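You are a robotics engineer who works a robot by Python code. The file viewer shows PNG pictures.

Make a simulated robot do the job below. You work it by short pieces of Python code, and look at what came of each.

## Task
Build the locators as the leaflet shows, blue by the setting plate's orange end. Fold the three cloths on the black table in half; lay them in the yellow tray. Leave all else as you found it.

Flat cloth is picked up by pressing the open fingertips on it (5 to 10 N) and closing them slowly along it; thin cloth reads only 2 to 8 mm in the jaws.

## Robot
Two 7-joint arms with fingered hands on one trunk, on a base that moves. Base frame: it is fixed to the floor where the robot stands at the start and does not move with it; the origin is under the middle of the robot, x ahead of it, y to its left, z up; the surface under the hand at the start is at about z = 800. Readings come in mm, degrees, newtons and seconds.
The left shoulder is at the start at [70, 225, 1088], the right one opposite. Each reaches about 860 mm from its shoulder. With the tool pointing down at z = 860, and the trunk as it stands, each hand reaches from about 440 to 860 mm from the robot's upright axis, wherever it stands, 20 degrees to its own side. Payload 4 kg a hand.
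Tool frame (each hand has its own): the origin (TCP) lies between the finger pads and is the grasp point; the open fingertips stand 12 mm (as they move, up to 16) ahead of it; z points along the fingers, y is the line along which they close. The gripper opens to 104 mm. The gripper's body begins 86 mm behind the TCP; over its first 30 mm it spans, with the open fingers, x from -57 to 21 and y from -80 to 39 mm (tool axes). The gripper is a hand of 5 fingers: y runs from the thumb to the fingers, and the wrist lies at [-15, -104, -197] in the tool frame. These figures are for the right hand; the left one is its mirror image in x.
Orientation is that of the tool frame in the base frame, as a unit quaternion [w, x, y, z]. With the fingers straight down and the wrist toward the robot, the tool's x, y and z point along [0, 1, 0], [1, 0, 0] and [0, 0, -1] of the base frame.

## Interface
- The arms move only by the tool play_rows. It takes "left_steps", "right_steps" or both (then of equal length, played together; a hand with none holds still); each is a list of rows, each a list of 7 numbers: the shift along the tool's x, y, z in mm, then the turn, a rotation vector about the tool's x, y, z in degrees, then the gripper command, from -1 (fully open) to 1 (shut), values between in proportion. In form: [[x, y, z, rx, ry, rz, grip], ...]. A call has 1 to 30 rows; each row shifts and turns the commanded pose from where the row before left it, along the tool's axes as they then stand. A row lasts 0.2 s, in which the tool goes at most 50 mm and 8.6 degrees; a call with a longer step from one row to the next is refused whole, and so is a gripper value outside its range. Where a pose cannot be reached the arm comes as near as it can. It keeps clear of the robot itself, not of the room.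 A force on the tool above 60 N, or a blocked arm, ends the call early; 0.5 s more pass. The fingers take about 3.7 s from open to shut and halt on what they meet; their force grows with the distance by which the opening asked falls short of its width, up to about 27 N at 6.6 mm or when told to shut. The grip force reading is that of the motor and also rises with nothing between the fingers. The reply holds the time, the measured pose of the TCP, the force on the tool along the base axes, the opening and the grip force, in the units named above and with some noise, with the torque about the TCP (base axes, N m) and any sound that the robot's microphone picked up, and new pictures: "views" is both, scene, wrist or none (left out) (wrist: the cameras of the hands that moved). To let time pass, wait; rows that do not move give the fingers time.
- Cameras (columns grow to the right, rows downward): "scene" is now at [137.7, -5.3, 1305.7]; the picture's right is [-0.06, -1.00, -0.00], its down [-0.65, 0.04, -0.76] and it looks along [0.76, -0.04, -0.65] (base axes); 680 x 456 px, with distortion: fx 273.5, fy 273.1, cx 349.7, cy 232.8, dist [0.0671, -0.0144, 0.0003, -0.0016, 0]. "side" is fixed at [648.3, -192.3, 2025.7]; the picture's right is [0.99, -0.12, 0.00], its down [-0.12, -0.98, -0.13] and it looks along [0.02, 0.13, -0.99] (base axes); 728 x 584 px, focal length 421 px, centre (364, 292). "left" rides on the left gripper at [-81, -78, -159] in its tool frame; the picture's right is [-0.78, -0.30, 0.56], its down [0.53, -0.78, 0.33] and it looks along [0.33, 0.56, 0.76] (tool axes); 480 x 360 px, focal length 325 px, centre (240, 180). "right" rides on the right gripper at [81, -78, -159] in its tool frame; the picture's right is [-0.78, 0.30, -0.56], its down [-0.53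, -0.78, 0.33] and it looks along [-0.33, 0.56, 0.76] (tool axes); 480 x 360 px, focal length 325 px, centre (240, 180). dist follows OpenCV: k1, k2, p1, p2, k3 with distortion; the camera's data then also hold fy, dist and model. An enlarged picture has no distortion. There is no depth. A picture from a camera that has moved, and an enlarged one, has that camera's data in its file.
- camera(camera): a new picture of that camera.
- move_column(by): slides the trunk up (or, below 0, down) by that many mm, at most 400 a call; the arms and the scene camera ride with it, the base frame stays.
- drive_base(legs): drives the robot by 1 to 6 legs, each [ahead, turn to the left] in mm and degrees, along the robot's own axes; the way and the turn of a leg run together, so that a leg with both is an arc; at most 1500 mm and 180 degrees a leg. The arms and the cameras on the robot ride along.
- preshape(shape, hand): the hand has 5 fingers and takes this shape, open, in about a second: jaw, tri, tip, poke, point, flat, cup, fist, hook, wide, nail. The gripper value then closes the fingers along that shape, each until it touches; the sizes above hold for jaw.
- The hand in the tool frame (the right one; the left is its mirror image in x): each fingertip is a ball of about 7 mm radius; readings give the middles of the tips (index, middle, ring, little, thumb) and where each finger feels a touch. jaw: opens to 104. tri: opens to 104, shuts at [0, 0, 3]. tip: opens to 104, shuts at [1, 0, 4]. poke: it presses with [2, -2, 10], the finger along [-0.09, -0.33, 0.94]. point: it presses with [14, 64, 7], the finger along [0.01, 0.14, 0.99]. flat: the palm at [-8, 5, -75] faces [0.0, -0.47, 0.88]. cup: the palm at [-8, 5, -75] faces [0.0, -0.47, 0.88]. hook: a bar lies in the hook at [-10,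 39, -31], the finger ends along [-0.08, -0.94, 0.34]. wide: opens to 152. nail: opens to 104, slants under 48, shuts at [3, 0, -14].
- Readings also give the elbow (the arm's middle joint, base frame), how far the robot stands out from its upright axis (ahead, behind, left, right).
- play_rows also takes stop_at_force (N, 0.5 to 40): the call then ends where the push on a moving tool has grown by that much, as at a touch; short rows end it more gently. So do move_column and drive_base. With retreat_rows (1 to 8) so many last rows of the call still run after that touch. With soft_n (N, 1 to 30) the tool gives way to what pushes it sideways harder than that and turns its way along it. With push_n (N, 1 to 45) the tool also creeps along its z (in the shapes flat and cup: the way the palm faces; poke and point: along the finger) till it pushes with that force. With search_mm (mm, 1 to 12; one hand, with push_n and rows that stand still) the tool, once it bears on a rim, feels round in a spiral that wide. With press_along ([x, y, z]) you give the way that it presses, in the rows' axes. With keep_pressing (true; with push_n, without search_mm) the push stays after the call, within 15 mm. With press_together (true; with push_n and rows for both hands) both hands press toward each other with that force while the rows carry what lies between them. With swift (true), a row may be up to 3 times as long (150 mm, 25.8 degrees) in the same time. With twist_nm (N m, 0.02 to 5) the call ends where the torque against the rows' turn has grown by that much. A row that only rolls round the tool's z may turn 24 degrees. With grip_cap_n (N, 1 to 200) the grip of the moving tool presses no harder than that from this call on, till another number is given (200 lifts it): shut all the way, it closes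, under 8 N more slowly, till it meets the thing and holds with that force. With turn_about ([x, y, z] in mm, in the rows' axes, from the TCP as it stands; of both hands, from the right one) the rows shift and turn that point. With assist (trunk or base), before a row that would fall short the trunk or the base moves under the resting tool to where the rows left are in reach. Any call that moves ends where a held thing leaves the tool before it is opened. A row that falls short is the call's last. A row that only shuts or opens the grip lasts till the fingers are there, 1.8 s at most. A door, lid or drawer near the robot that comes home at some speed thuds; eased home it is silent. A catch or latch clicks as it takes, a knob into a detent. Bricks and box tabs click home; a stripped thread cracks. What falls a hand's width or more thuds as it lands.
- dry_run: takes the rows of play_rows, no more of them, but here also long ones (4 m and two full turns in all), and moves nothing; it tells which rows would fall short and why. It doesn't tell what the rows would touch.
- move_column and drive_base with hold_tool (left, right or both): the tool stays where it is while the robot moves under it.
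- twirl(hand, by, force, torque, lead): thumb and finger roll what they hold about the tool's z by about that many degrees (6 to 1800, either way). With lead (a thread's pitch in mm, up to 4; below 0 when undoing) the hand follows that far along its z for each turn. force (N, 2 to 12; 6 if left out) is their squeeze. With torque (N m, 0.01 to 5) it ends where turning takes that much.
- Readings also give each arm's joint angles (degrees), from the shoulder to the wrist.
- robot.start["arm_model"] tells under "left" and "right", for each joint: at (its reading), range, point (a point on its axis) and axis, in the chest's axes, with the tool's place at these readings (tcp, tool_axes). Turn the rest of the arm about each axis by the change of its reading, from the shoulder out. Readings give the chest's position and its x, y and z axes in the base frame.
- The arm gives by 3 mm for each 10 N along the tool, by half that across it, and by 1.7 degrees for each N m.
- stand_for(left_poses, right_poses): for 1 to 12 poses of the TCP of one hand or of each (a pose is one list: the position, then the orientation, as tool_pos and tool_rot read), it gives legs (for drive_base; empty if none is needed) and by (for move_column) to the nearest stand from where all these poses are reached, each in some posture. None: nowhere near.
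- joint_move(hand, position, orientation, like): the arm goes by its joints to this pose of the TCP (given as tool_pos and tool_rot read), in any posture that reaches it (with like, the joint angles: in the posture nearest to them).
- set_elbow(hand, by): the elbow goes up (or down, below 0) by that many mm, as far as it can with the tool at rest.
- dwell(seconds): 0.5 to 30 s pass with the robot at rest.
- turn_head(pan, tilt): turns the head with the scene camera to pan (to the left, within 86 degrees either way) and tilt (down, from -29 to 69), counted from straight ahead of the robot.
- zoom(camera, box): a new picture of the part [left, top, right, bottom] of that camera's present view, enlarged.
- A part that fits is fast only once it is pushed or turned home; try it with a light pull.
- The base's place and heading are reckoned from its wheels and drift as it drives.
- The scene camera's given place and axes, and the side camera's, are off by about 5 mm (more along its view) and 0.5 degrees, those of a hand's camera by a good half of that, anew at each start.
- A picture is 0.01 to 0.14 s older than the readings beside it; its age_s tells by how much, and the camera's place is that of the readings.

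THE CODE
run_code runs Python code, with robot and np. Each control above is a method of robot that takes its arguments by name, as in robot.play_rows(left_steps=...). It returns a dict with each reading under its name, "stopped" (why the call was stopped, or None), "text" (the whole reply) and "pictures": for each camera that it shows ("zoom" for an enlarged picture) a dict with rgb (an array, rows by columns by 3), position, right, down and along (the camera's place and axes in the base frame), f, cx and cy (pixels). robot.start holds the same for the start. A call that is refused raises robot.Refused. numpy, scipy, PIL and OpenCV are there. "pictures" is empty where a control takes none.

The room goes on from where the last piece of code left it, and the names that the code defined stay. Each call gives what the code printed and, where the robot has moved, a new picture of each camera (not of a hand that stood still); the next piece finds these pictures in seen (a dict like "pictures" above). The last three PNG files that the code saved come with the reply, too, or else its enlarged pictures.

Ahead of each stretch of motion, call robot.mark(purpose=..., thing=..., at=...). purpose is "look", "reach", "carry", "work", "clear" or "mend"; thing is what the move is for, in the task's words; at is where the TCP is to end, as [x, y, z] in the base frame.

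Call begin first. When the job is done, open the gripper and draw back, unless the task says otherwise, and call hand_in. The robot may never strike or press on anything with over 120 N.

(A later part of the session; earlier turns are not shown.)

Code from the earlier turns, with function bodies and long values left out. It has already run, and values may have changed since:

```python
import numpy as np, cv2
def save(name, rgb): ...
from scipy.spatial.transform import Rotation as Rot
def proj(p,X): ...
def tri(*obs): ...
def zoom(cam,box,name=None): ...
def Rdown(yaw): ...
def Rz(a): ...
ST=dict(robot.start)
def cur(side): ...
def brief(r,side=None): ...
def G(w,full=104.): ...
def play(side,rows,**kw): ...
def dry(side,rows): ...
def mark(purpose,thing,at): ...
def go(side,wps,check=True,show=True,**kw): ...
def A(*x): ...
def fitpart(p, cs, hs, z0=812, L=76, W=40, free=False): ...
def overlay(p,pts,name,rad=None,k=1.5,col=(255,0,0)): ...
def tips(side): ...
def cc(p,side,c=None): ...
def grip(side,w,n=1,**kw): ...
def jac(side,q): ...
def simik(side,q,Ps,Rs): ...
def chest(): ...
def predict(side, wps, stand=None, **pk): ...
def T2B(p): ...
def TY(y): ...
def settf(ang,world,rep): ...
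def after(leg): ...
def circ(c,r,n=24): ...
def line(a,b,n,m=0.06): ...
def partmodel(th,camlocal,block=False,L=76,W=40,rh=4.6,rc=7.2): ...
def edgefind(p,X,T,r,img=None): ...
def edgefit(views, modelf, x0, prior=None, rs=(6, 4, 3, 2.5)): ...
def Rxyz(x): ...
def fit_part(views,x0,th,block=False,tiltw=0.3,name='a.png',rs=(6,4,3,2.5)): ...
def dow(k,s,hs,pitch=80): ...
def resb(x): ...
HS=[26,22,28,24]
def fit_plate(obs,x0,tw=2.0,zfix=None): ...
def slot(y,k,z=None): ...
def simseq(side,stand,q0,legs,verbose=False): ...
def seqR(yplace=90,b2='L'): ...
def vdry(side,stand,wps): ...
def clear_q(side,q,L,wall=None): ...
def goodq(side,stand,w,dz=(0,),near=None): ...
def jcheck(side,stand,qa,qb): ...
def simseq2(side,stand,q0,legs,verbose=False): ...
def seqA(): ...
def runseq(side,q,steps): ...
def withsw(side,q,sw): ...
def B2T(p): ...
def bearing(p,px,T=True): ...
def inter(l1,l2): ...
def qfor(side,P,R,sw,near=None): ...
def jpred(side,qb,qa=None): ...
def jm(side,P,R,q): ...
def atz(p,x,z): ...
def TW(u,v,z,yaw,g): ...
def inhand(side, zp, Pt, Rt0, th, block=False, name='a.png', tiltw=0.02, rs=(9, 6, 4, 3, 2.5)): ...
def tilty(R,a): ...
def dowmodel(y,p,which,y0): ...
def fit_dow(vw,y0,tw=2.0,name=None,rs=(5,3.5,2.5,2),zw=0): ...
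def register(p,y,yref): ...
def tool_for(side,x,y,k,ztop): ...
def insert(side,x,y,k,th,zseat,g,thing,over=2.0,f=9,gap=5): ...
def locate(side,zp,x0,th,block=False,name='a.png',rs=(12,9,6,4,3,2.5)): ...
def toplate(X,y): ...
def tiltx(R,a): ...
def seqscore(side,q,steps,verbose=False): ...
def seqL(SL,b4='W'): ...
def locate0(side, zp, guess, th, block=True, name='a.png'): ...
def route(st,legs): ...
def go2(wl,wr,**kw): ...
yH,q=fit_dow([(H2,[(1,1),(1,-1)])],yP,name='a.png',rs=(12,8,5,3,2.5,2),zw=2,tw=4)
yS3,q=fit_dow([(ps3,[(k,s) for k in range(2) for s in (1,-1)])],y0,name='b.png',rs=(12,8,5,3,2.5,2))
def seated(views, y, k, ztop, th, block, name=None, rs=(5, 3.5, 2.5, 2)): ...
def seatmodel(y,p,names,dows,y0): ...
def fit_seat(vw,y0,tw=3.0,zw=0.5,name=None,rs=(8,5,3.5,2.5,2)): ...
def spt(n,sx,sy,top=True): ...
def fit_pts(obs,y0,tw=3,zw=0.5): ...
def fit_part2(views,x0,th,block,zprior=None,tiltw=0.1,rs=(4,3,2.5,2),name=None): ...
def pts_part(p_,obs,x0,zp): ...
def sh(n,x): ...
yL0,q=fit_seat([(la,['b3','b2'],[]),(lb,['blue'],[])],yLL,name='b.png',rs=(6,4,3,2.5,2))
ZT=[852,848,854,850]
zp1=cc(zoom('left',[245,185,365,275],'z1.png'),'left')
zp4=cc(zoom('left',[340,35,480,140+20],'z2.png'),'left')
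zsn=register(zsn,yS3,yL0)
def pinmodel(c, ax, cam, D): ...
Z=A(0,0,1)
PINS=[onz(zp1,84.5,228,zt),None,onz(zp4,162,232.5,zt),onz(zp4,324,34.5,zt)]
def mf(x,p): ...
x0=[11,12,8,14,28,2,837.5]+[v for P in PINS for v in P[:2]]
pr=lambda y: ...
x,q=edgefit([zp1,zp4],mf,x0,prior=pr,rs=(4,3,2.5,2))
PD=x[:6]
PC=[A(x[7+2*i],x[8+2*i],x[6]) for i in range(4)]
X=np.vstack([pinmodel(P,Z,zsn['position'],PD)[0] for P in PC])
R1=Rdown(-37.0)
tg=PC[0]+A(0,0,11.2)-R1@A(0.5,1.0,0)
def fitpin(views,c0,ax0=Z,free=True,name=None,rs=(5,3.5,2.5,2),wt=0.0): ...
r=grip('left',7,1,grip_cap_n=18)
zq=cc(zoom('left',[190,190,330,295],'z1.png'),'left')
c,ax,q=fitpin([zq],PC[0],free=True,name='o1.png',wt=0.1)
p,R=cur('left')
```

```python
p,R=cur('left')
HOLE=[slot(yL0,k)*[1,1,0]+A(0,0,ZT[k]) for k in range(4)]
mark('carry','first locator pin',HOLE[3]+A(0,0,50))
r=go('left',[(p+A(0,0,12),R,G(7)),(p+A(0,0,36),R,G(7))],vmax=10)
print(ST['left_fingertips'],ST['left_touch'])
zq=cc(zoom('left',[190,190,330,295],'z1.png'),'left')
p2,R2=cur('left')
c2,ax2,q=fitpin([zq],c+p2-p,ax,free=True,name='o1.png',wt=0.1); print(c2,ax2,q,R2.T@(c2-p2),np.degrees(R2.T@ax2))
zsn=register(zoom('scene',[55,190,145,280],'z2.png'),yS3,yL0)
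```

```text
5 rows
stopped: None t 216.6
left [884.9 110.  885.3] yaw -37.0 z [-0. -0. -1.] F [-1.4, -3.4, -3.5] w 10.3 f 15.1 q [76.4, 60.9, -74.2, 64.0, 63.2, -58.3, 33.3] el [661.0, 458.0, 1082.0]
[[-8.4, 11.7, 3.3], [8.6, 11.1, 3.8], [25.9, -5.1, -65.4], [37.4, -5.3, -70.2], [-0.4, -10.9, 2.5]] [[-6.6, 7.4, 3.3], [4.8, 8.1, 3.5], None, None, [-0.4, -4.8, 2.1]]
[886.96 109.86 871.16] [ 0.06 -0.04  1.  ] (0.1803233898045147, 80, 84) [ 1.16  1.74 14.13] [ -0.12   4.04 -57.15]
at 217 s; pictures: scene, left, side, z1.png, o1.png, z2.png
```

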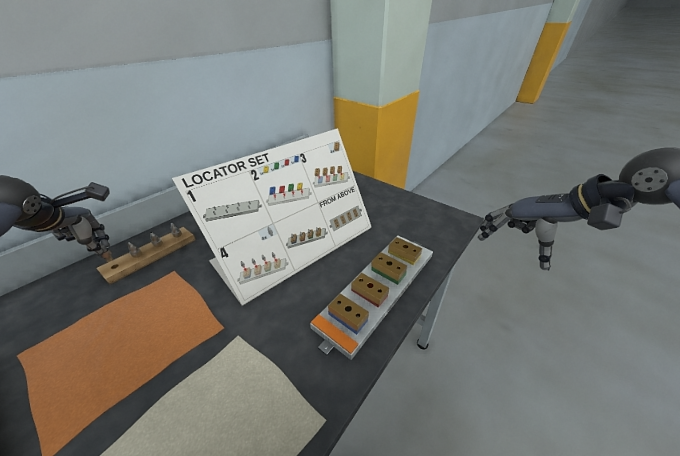

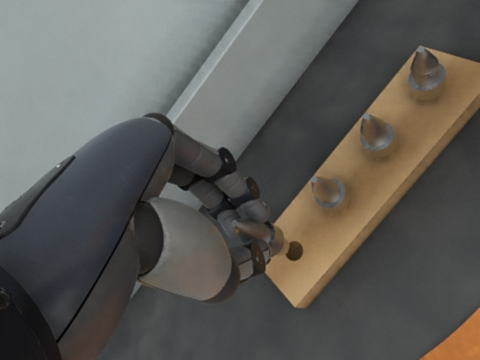

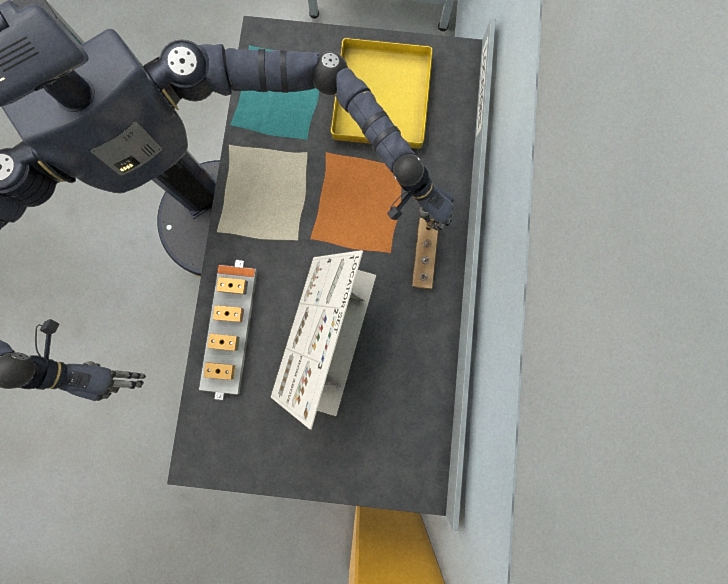

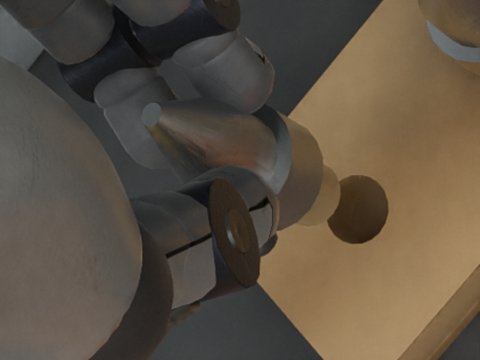

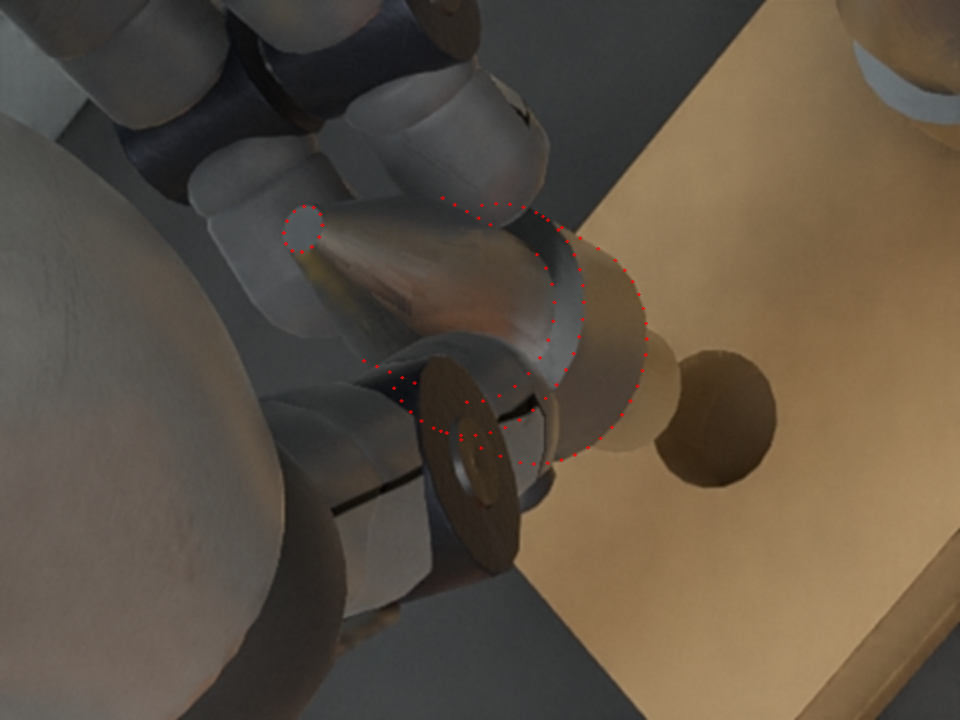

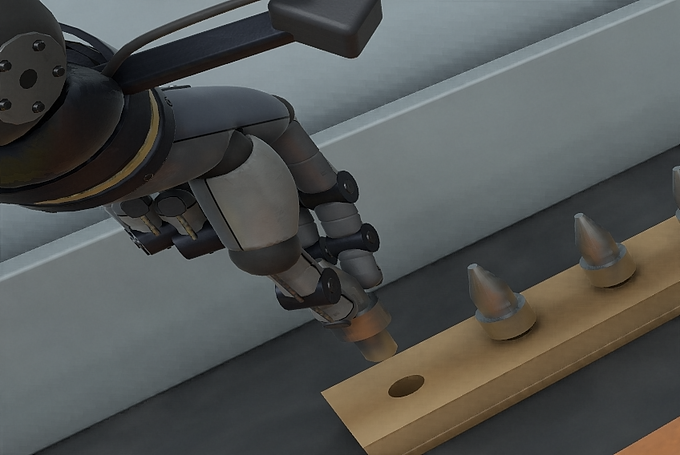

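```python
def pinmodel2(c,ax,cam,D,S,a0=-75,a1=75):
    X,T=pinmodel(c,ax,cam,D); rs,L=S
    v=cam-c; e1=v-(v@ax)*ax; d=np.linalg.norm(e1); e1/=d; e2=np.cross(ax,e1)
    t=np.radians(np.linspace(a0,a1,20))[:,None]
    Xs=c-(D[1]+L)*ax+rs*(np.cos(t)*e1+np.sin(t)*e2); Ts=-np.sin(t)*e1+np.cos(t)*e2
    return np.vstack([X,Xs]),np.vstack([T,Ts])
def axis_of(a,b): v=A(np.radians(a),np.radians(b),1); return v/np.linalg.norm(v)
for L0 in (14,16,18):
    mf=lambda x,p: pinmodel2(x[:3],axis_of(x[3],x[4]),p['position'],PD,x[5:7])
    x,q=edgefit([zq],mf,[*(p2+R2@A(0.3,0.7,11.8)),2.5,-2.5,7,L0],prior=lambda y:A(((R2.T@(y[:3]-p2))[2]-11.8)*5),rs=(5,3.5,2.5,2))
    print(x,q,R2.T@(x[:3]-p2),np.degrees(R2.T@axis_of(x[3],x[4])))
overlay(zq,mf(x,zq)[0],'o1.png',k=2,rad=0.1)
```

```text
[885.66 109.74 873.46   2.32  -2.55   6.38  16.11] (0.21796778083571944, 98, 101) [ 0.27  0.77 11.84] [ -0.74   3.33 -57.19]
[885.67 109.74 873.45   2.31  -2.54   6.37  16.2 ] (0.23263231047661048, 99, 102) [ 0.28  0.78 11.85] [ -0.73   3.32 -57.19]
[885.64 109.76 873.47   2.38  -2.64   5.62  18.5 ] (0.22721228995340156, 84, 93) [ 0.27  0.75 11.83] [ -0.77   3.43 -57.19]
at 217 s; pictures: o1.png
```

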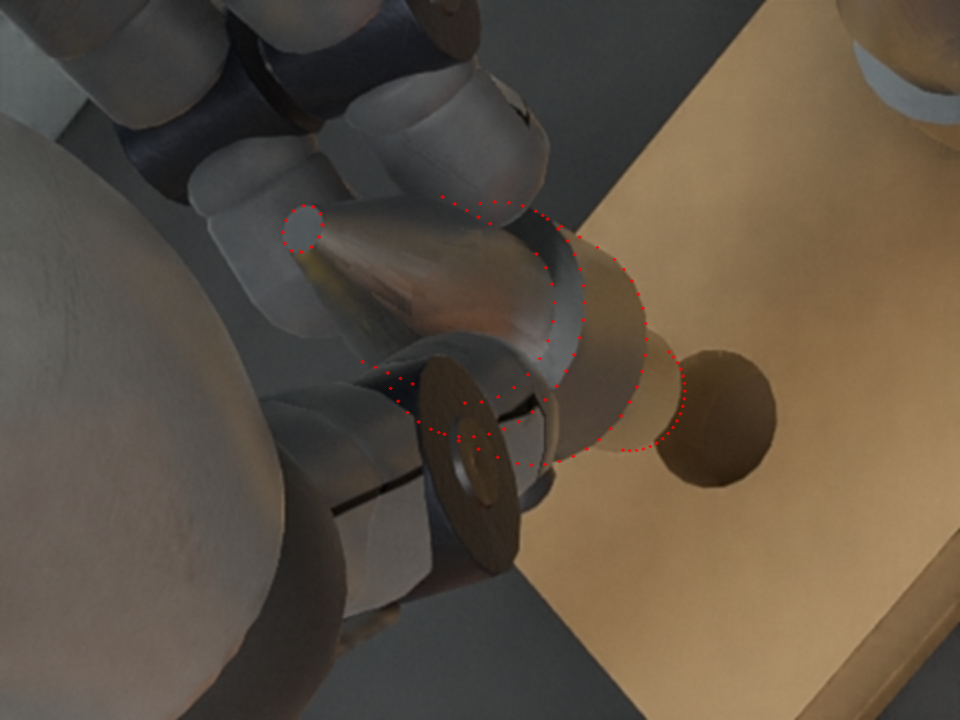

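```python
SH=A(6.4,16.1)
def align(a,b):
    v=np.cross(a,b); s=np.linalg.norm(v)
    return np.eye(3) if s<1e-9 else Rot.from_rotvec(v/s*np.arctan2(s,a@b)).as_matrix()
def pin_tool(ct,at,yaw,hole,h):
    R0=Rdown(yaw); R=align(R0@at,Z)@R0
    return hole+A(0,0,h+28)-R@ct,R
ct=A(0.27,0.77,11.84); at=R2.T@axis_of(2.32,-2.55)
HOLE=[(Rxyz(yL0)@(dow(k,0,HS)*[1,1,0]+A(*o,0))+yL0[:3])*[1,1,0]+A(0,0,ZT[k]+1.1) for k,o in enumerate(((-0.09,-0.04),(0.3,-0.05),(0.1,0.1),(0.35,0.2)))]
print(HOLE)
g=G(7); P1,R1=pin_tool(ct,at,TY(-88),HOLE[3],6)
wps=[TW(755,352,922,-28,g),TW(562,345,930,-50,g),TW(410,220,930,-70,g),TW(315,80,928,-84,g),(P1+A(8,35,22),R1,g),(P1,R1,g)]
cl=predict('left',wps); print(P1, cl[:,2].round())
```

```text
[array([301.22,  19.93, 853.1 ]), array([281.07, -57.51, 849.1 ]), array([ 260.4 , -134.63,  855.1 ]), array([ 240.15, -211.93,  851.1 ])]
rows 21 hand clr 60 arm clr 174 jointmargin 11 err 0 elbowz 1070 q [ 81.  -7. -79.  54.  61. -56.  23.] el [ 429.  172. 1070.]
[ 240.35 -210.48  896.88] [55. 53. 52. 43. 34. 25. 19. 14. 11. 11. 12. 14. 18. 24. 31. 39. 39. 32. 25. 20. 16.]
at 217 s; pictures: none, as the robot has not moved
```

```python
mark('carry','first locator pin',P1)
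r=go('left',wps)
print(ST['left_fingertips'],ST['left_touch'])
zq=cc(zoom('left',[190,170,350,290],'z1.png'),'left')
pr_=robot.camera(camera='right')['pictures']['right']; u_=proj(cc(pr_,'right'),HOLE[3]+A(0,0,15)); print(u_)
zr=register(cc(zoom('right',[max(0,u_[0]-70),max(0,u_[1]-52),max(0,u_[0]-70)+140,max(0,u_[1]-52)+105],'z2.png'),'right'),yH,yL0)
u_=proj(seen['scene'],HOLE[3]+A(0,0,10)); zsn=register(zoom('scene',[u_[0]-45,u_[1]-30,u_[0]+45,u_[1]+30],'z3.png'),yS3,yL0)
```

```text
21 rows
stopped: None t 221.4
left [ 241.5 -211.6  893.2] yaw -102.5 z [-0.02 -0.05 -1.  ] F [-2.4, -3.9, -1.8] w 10.1 f 13.4 q [82.7, -6.6, -83.1, 53.2, 64.7, -54.1, 24.2] el [430.0, 171.0, 1078.0]
[[-7.9, 11.5, 3.5], [8.6, 11.1, 3.8], [25.9, -5.1, -65.4], [37.4, -5.3, -70.2], [0.9, -10.6, 2.3]] [[-5.7, 8.1, 2.9], [4.6, 7.7, 5.2], None, None, [0.1, -5.6, 1.4]]
[206.12  59.22]
at 221 s; pictures: scene, left, side, z1.png, z2.png, z3.png
```

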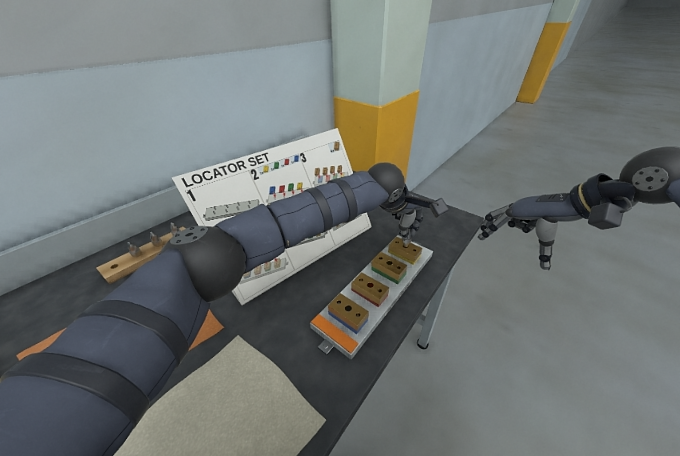

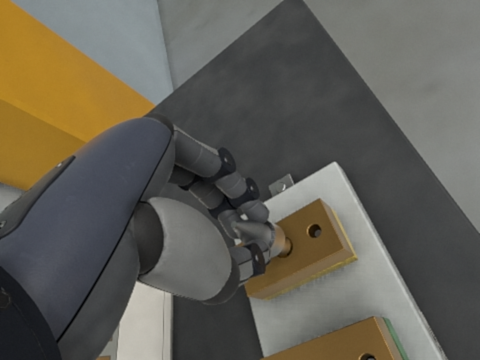

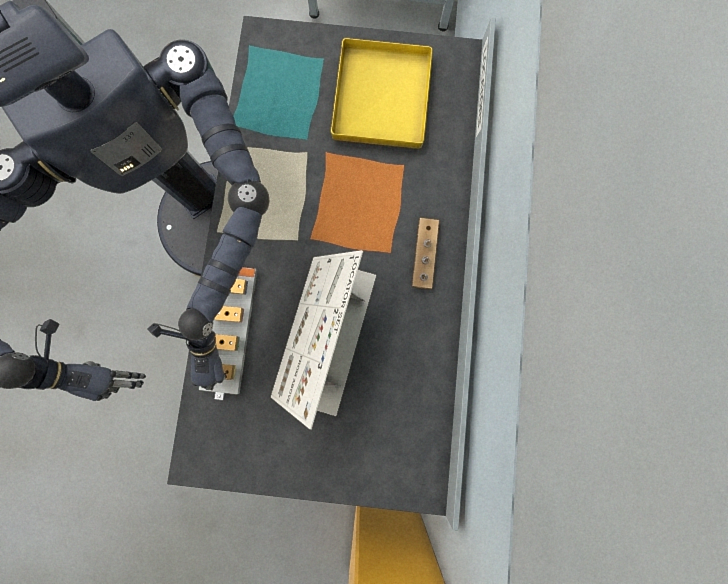

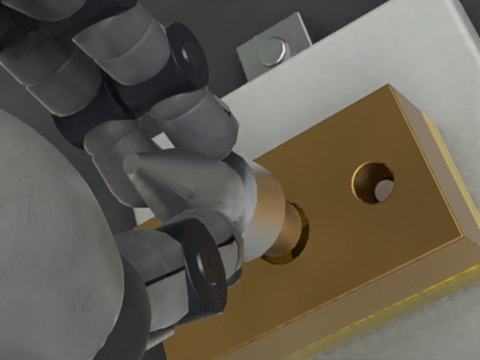

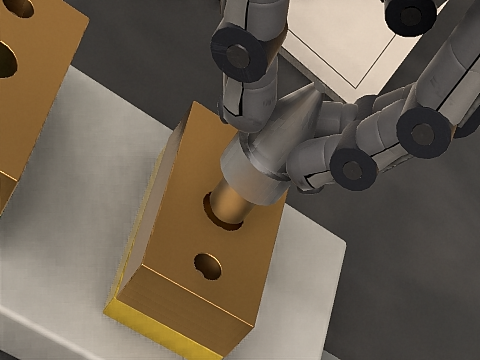

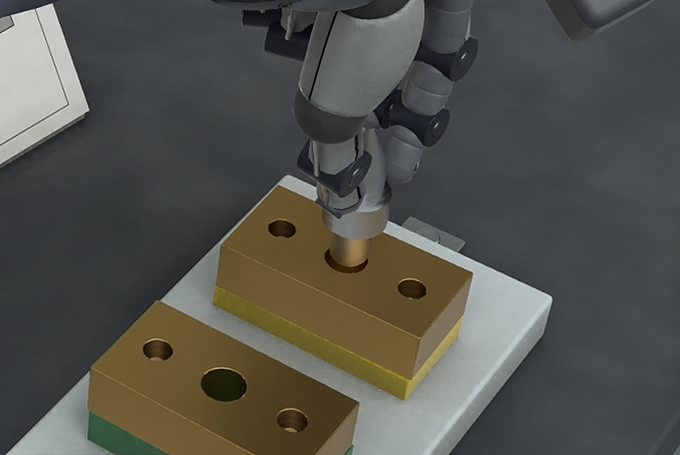

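```python
BY=[0.43,1.25,0.25,0.8]
def blockmodel(k,p):
    R=Rxyz(yL0)@Rz(BY[k]); c=HOLE[k]-A(0,0,0.3)
    X,T=partmodel(19.3,R.T@(p['position']-c),True,rh=4.72); return X@R.T+c,T@R.T
def snap(p,k,name=None,rs=(7,5,3.5,2.5,2)):
    # shift the camera so that the block matches
    X,T=blockmodel(k,p); d=HOLE[k]-p['position']; d/=np.linalg.norm(d)
    x,q=edgefit([p],lambda x,pp:(X+x,T),[0,0,0],prior=lambda y:A(y@d*0.7),rs=rs)
    o=dict(p); o['position']=np.array(p['position'])-x
    if name: overlay(o,X,name,k=2,rad=0.1)
    return o,x,q
V=[]
for p_ in (zq,zr,zsn):
    o,x,q=snap(p_,3); V.append(o); print(x,q)
p,R=cur('left')
c0=p+R@ct; a0=R@at
def fitpin2(V,c0,a0,rs=(6,4,3,2.5,2),name=None,free_sh=False):
    mf=lambda x,p: pinmodel2(x[:3],axis_of(x[3],x[4]),p['position'],PD,x[5:7])
    x,q=edgefit(V,mf,[*c0,*np.degrees(a0[:2]),*SH],prior=lambda y:(y[5:7]-SH)*(0.5 if free_sh else 30),rs=rs)
    if name:
        ims=[]
        for v in V:
            overlay(v,np.vstack([mf(x,v)[0]]),name,k=720/v['rgb'].shape[0],rad=0.1); ims.append(cv2.cvtColor(cv2.imread(name),cv2.COLOR_BGR2RGB))
        save(name,np.hstack([im[:, im.shape[1]//2-300:im.shape[1]//2+300] for im in ims]))
    return x,q
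x,q=fitpin2(V,c0,a0,name='o1.png',free_sh=True); print(x,q,c0,np.degrees(a0))
ax=axis_of(x[3],x[4]); tip=x[:3]-ax*(PD[1]+x[6]); print('tip-hole',tip-HOLE[3])
```

```text
[ 1.15 -0.91 -0.94] (0.3271206175319745, 119, 140)
[0.28 0.06 0.36] (0.24013647251023357, 151, 158)
[-0.09 -0.45 -0.07] (0.24057792149247237, 157, 163)
[ 240.11 -211.72  882.01    1.35   -0.32    6.28   16.54] (0.24691760908515786, 293, 320) [ 241.34 -213.02  881.42] [-0.2  -0.12 57.3 ]
tip-hole [-0.7   0.37  2.53]
at 221 s; pictures: o1.png
```

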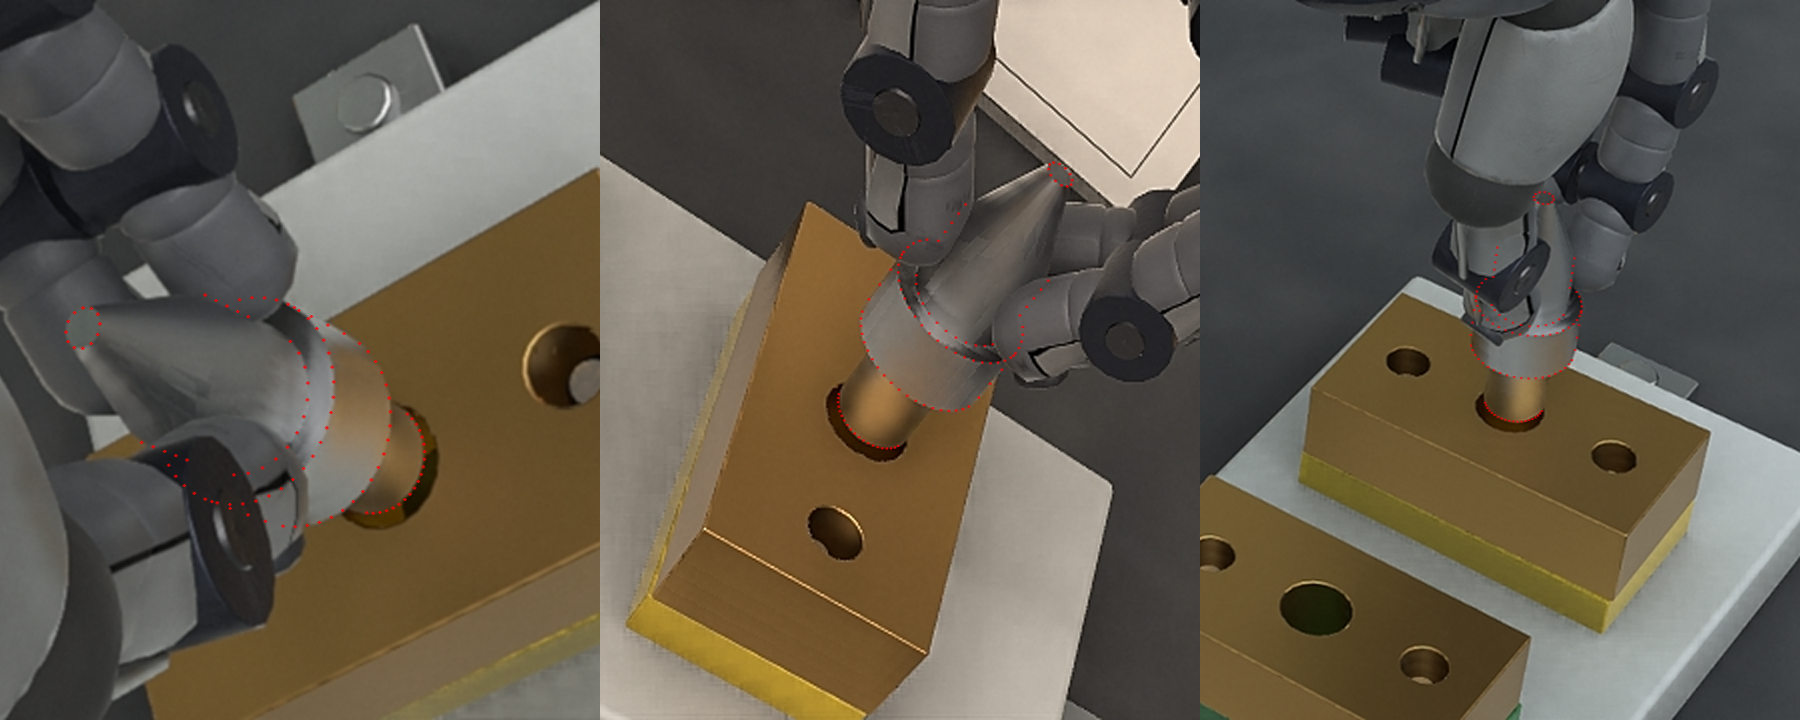

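```python
SH=A(6.3,16.4)
def pin_insert(x,k,g,thing,over=2.0,f=10):
    p,R=cur('left'); ax=axis_of(x[3],x[4]); tip=x[:3]-ax*(PD[1]+SH[1]); M=align(ax,Z)
    base=M@(p-tip)+HOLE[k]; R1=M@R; h=tip[2]-HOLE[k][2]
    seat=base-A(0,0,SH[1]); mark('work',thing,seat)
    r=go('left',[(base+A(0,0,min(h,2.0)),R1,g),(base-A(0,0,3),R1,g),(seat-A(0,0,over),R1,g)],vmax=4.5,wmax=1.5,stop_at_force=f)
    print('seat expected',seat,'got',cur('left')[0]-seat,ST['left_touch']); return r
r=pin_insert(x,3,G(7),'first locator pin')
print(r['text'][:200])
def views(k,name=None):
    zq=cc(zoom('left',[190,170,350,290]),'left')
    pr_=robot.camera(camera='right')['pictures']['right']; u_=proj(cc(pr_,'right'),HOLE[k]+A(0,0,15))
    out=[zq]
    if u_[0]>15 and u_[1]>15:
        a,b=max(0,u_[0]-70),max(0,u_[1]-52)
        out.append(register(cc(zoom('right',[a,b,a+140,b+105]),'right'),yH,yL0))
    u_=proj(seen['scene'],HOLE[k]+A(0,0,10)); out.append(register(zoom('scene',[u_[0]-45,u_[1]-30,u_[0]+45,u_[1]+30]),yS3,yL0))
    V=[]
    for p_ in out:
        o,x,q=snap(p_,k); V.append(o); print('snap',x,q)
    return V
V=views(3); x2,q=fitpin2(V,HOLE[3]+A(0,0,12),Z,name='o1.png'); print(x2,q,x2[:3]-HOLE[3])
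```

```text
8 rows
stopped: None t 223.4
left [ 241.2 -212.3  873.8] yaw -102.7 z [-0.   -0.06 -1.  ] F [-1.6, -5.7, 1.7] w 10.3 f 14.8 q [81.0, -7.1, -84.3, 52.8, 62.3, -52.6, 25.0] el [427.0, 171.0, 1069.0]
seat expected [ 241.27 -211.75  874.17] got [-0.07 -0.55 -0.37] [[-5.8, 7.3, 3.0], [4.5, 8.3, 5.1], None, None, [0.2, -6.2, 2.2]]
time_s: 223.4
left_tool_pos: [241.2, -212.3, 873.8]
left_tool_rot: [0.03, 0.994, -0.11, 0.003]
left_wrist_force: [-1.6, -5.7, 1.7]
left_ft_torque: [0.65, -0.31, -0.08]
left_gripper_width: 10.3
left_fi
snap [ 1.03 -1.24 -1.52] (0.2567566606114964, 122, 138)
snap [ 0.62 -0.24 -0.3 ] (0.25323257836775653, 141, 157)
snap [-0.18 -0.37 -0.1 ] (0.24234773783155106, 156, 164)
[ 239.76 -212.19  863.05    0.23   -0.26    6.29   16.39] (0.25760946549436037, 247, 281) [-0.38 -0.26 11.95]
at 223 s; pictures: scene, left, side, o1.png
```

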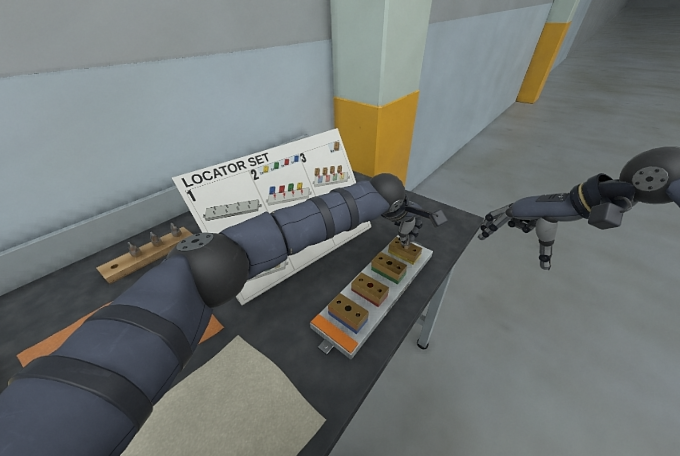

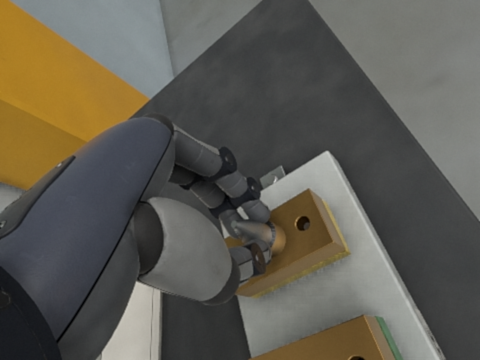

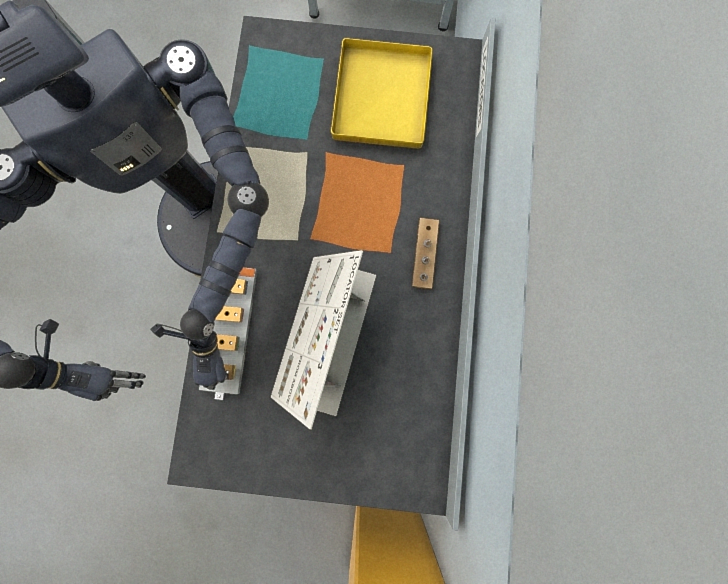

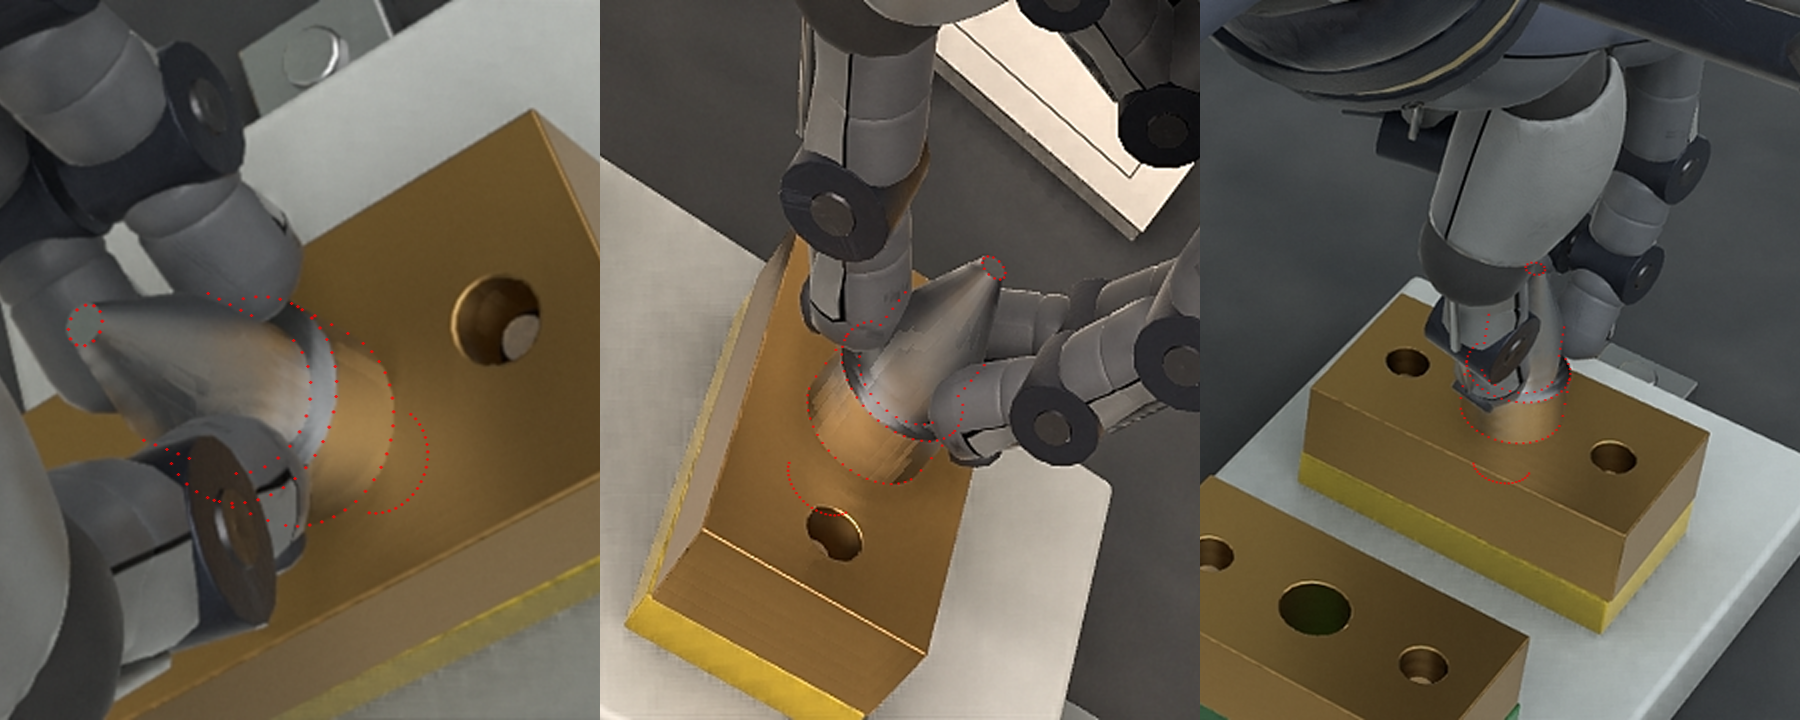

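```python
p0,R=cur('left'); mark('work','first locator pin',p0)
r=play('left',[[0,0,0,0,0,0,G(7)]]*4,push_n=20)
print(r['text'][:900]); print([k for k in r if 'sound' in k or 'hear' in k])
print(cur('left')[0]-p0)
```

```text
time_s: 224.5
left_tool_pos: [240.8, -212.9, 871.2]
left_tool_rot: [0.035, 0.993, -0.11, 0.004]
left_wrist_force: [-0.7, -5.3, 15.8]
left_mean force: [-1.19, -5.69, 11.54]
left_ft_torque: [0.6, -0.24, -0.1]
left_gripper_width: 11.0
left_finger_force: 17.6
left_shape: tri
left_fingertips: [[-9.4, 10.1, 3.2], [9.4, 9.6, 1.6], [25.9, -5.1, -65.4], [37.4, -5.3, -70.2], [1.0, -11.0, 1.6]]
left_touch: [[-5.6, 7.1, 2.9], [5.4, 7.1, 7.9], -, -, [0.6, -6.6, 2.7]]
left_joint angles: [80.5, -7.4, -84.3, 52.0, 61.7, -51.8, 24.6]
left_elbow: [425.0, 171.0, 1066.0]
right_tool_pos: [27.8, -180.0, 951.8]
right_tool_rot: [0.002, 0.842, 0.539, -0.002]
right_wrist_force: [-0.1, -2.2, 0.1]
right_mean force: [-0.15, -2.23, 0.14]
right_ft_torque: [0.45, -0.08, 0.11]
right_gripper_width: 101.4
right_finger_force: 0.2
right_shape: tri
right_fingertips: [[8.3, 57.7, 3.1], [-8.4, 58.4, 4.5], [-24.2, -6.8, -55.4],
[]
[-0.4 -0.6 -2.6]
at 225 s; pictures: scene, side
```

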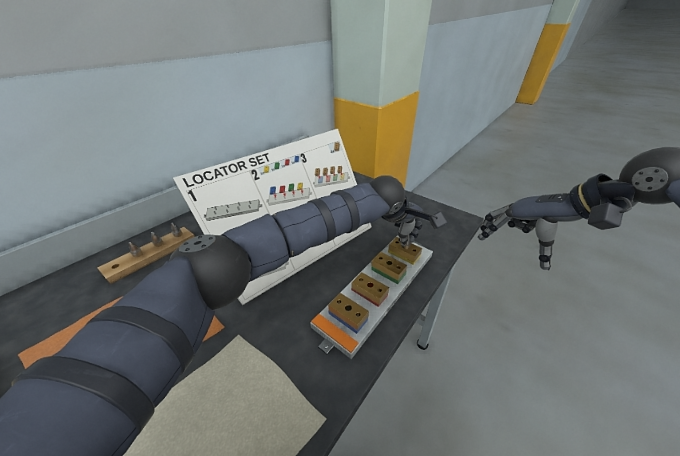

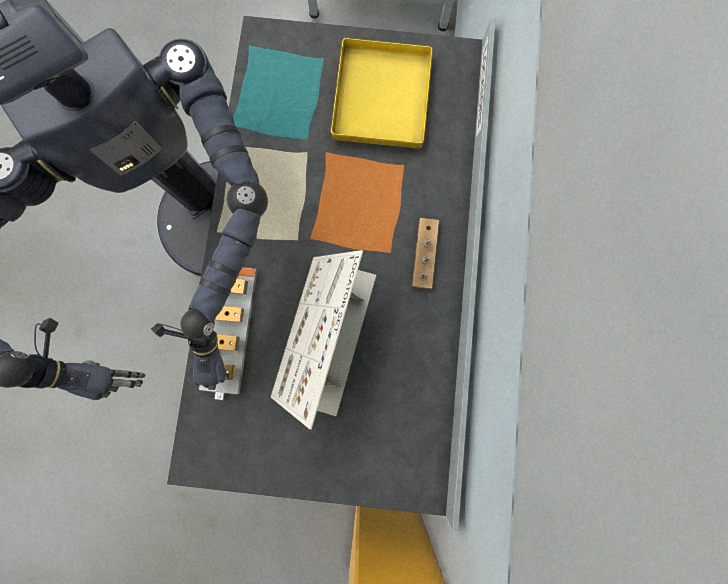

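```python
r=play('left',[[0,0,-3,0,0,0,G(7)]]*3+[[0,0,0,0,0,0,G(7)]]*2)
brief(r,'left'); print(cur('left')[0]-p0, ST['left_mean force'],ST['left_fingertips'])
V=views(3); x2,q=fitpin2(V,HOLE[3]+A(0,0,13),Z,name='o1.png'); print(x2,q,x2[:3]-HOLE[3])
```

```text
stopped: None t 225.6
left [ 240.9 -212.9  871.6] yaw -102.8 z [ 0.   -0.06 -1.  ] F [-1.4, -5.6, 5.2] w 11.0 f 17.3 q [80.6, -7.4, -84.0, 52.3, 61.8, -52.5, 24.5] el [425.0, 171.0, 1067.0]
[-0.3 -0.6 -2.2] [-1.62, -5.65, 5.1] [[-8.5, 10.8, 2.9], [8.8, 10.6, 2.8], [25.9, -5.1, -65.4], [37.4, -5.3, -70.2], [1.0, -11.0, 1.6]]
snap [ 1.06 -0.9  -1.41] (0.2720749994773212, 113, 134)
snap [ 0.18 -0.26  0.01] (0.262814063184888, 137, 157)
snap [-0.34 -0.56 -0.15] (0.24096598545172565, 153, 164)
[ 239.63 -212.37  862.93    0.25   -0.59    6.29   16.39] (0.2550912837331757, 237, 276) [-0.52 -0.44 11.83]
at 226 s; pictures: scene, side, o1.png
```

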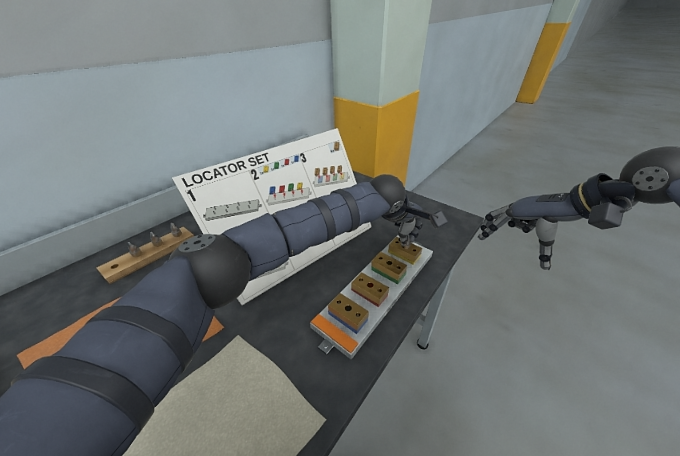

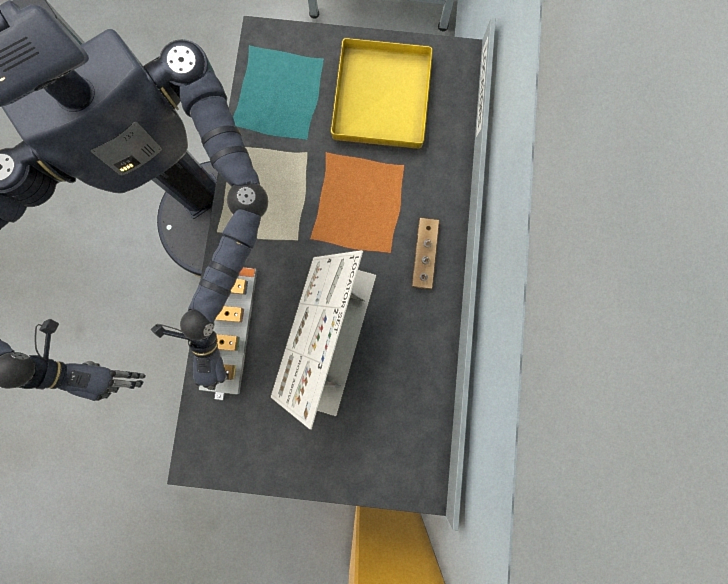

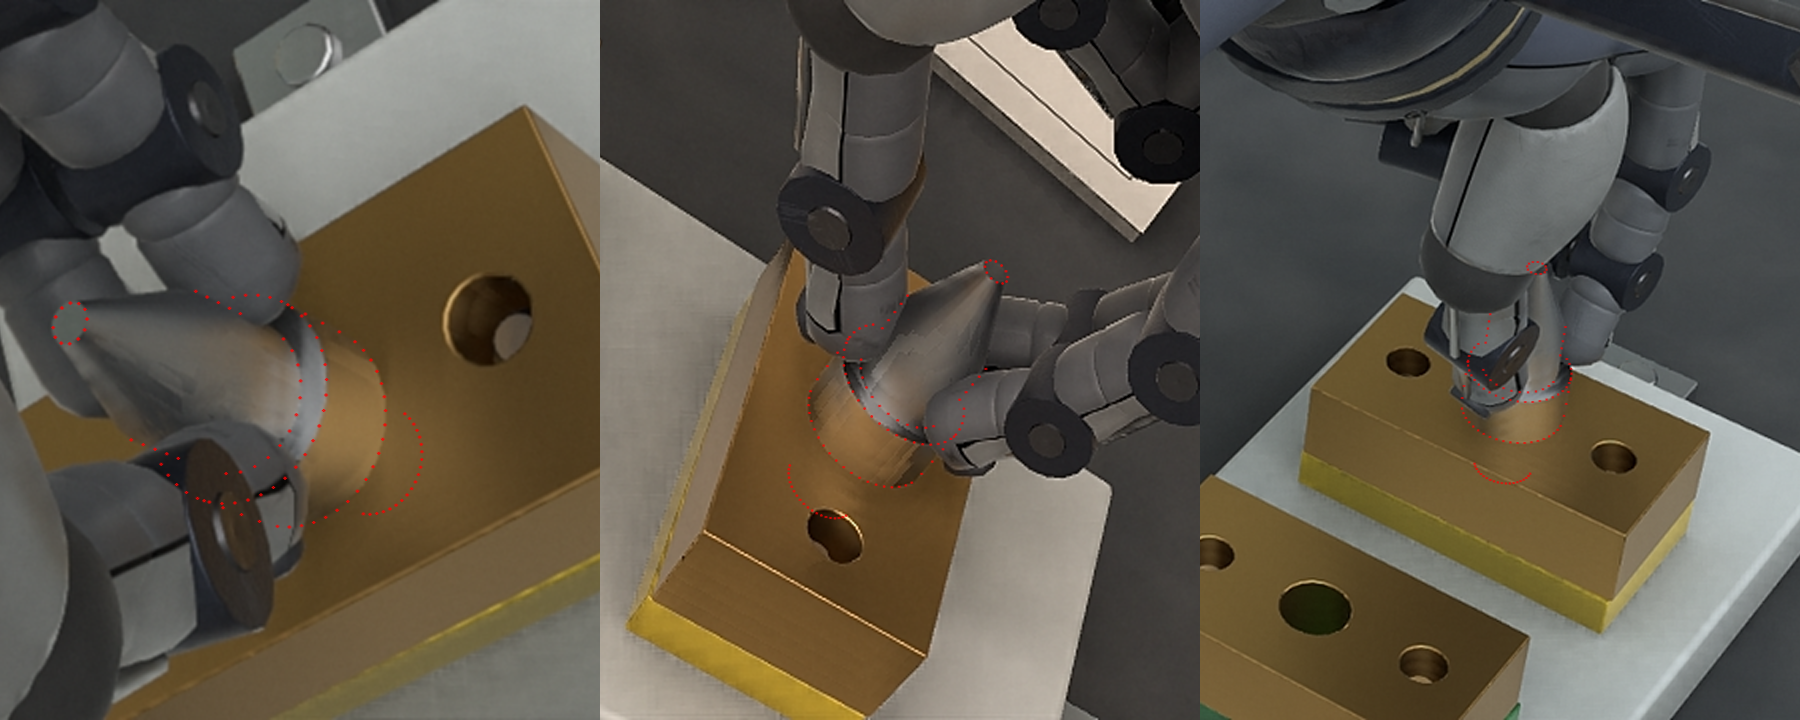

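```python
r=play('left',[[0,0,-2.7,0,0,0,G(7)]]*3+[[0,0,0,0,0,0,G(7)]]*2)
brief(r,'left'); print(cur('left')[0]-p0, ST['left_mean force'],ST['left_fingertips'])
V=views(3); x2,q=fitpin2(V,HOLE[3]+A(0,0,13),Z,name='o1.png'); print(x2,q,x2[:3]-HOLE[3])
```

```text
stopped: None t 227.1
left [ 241.1 -212.3  876.5] yaw -102.8 z [ 0.   -0.06 -1.  ] F [-1.9, -4.0, -1.2] w 10.8 f 14.4 q [81.1, -7.2, -83.6, 52.7, 62.1, -53.3, 24.5] el [426.0, 171.0, 1069.0]
[-0.1  0.   2.7] [-1.92, -4.0, -1.12] [[-8.5, 10.8, 2.9], [8.8, 10.6, 2.8], [25.9, -5.1, -65.4], [37.4, -5.3, -70.2], [0.2, -11.9, 2.7]]
snap [ 0.71 -0.71 -0.97] (0.3179447555981292, 115, 131)
snap [ 0.   -0.19 -0.19] (0.24614020041823736, 143, 152)
snap [-0.51 -0.57 -0.25] (0.2459683015026402, 147, 167)
[ 239.61 -211.9   867.18    0.76    0.39    8.39   16.4 ] (0.21627525437524223, 232, 268) [-0.54  0.03 16.08]
at 227 s; pictures: scene, left, side, o1.png
```

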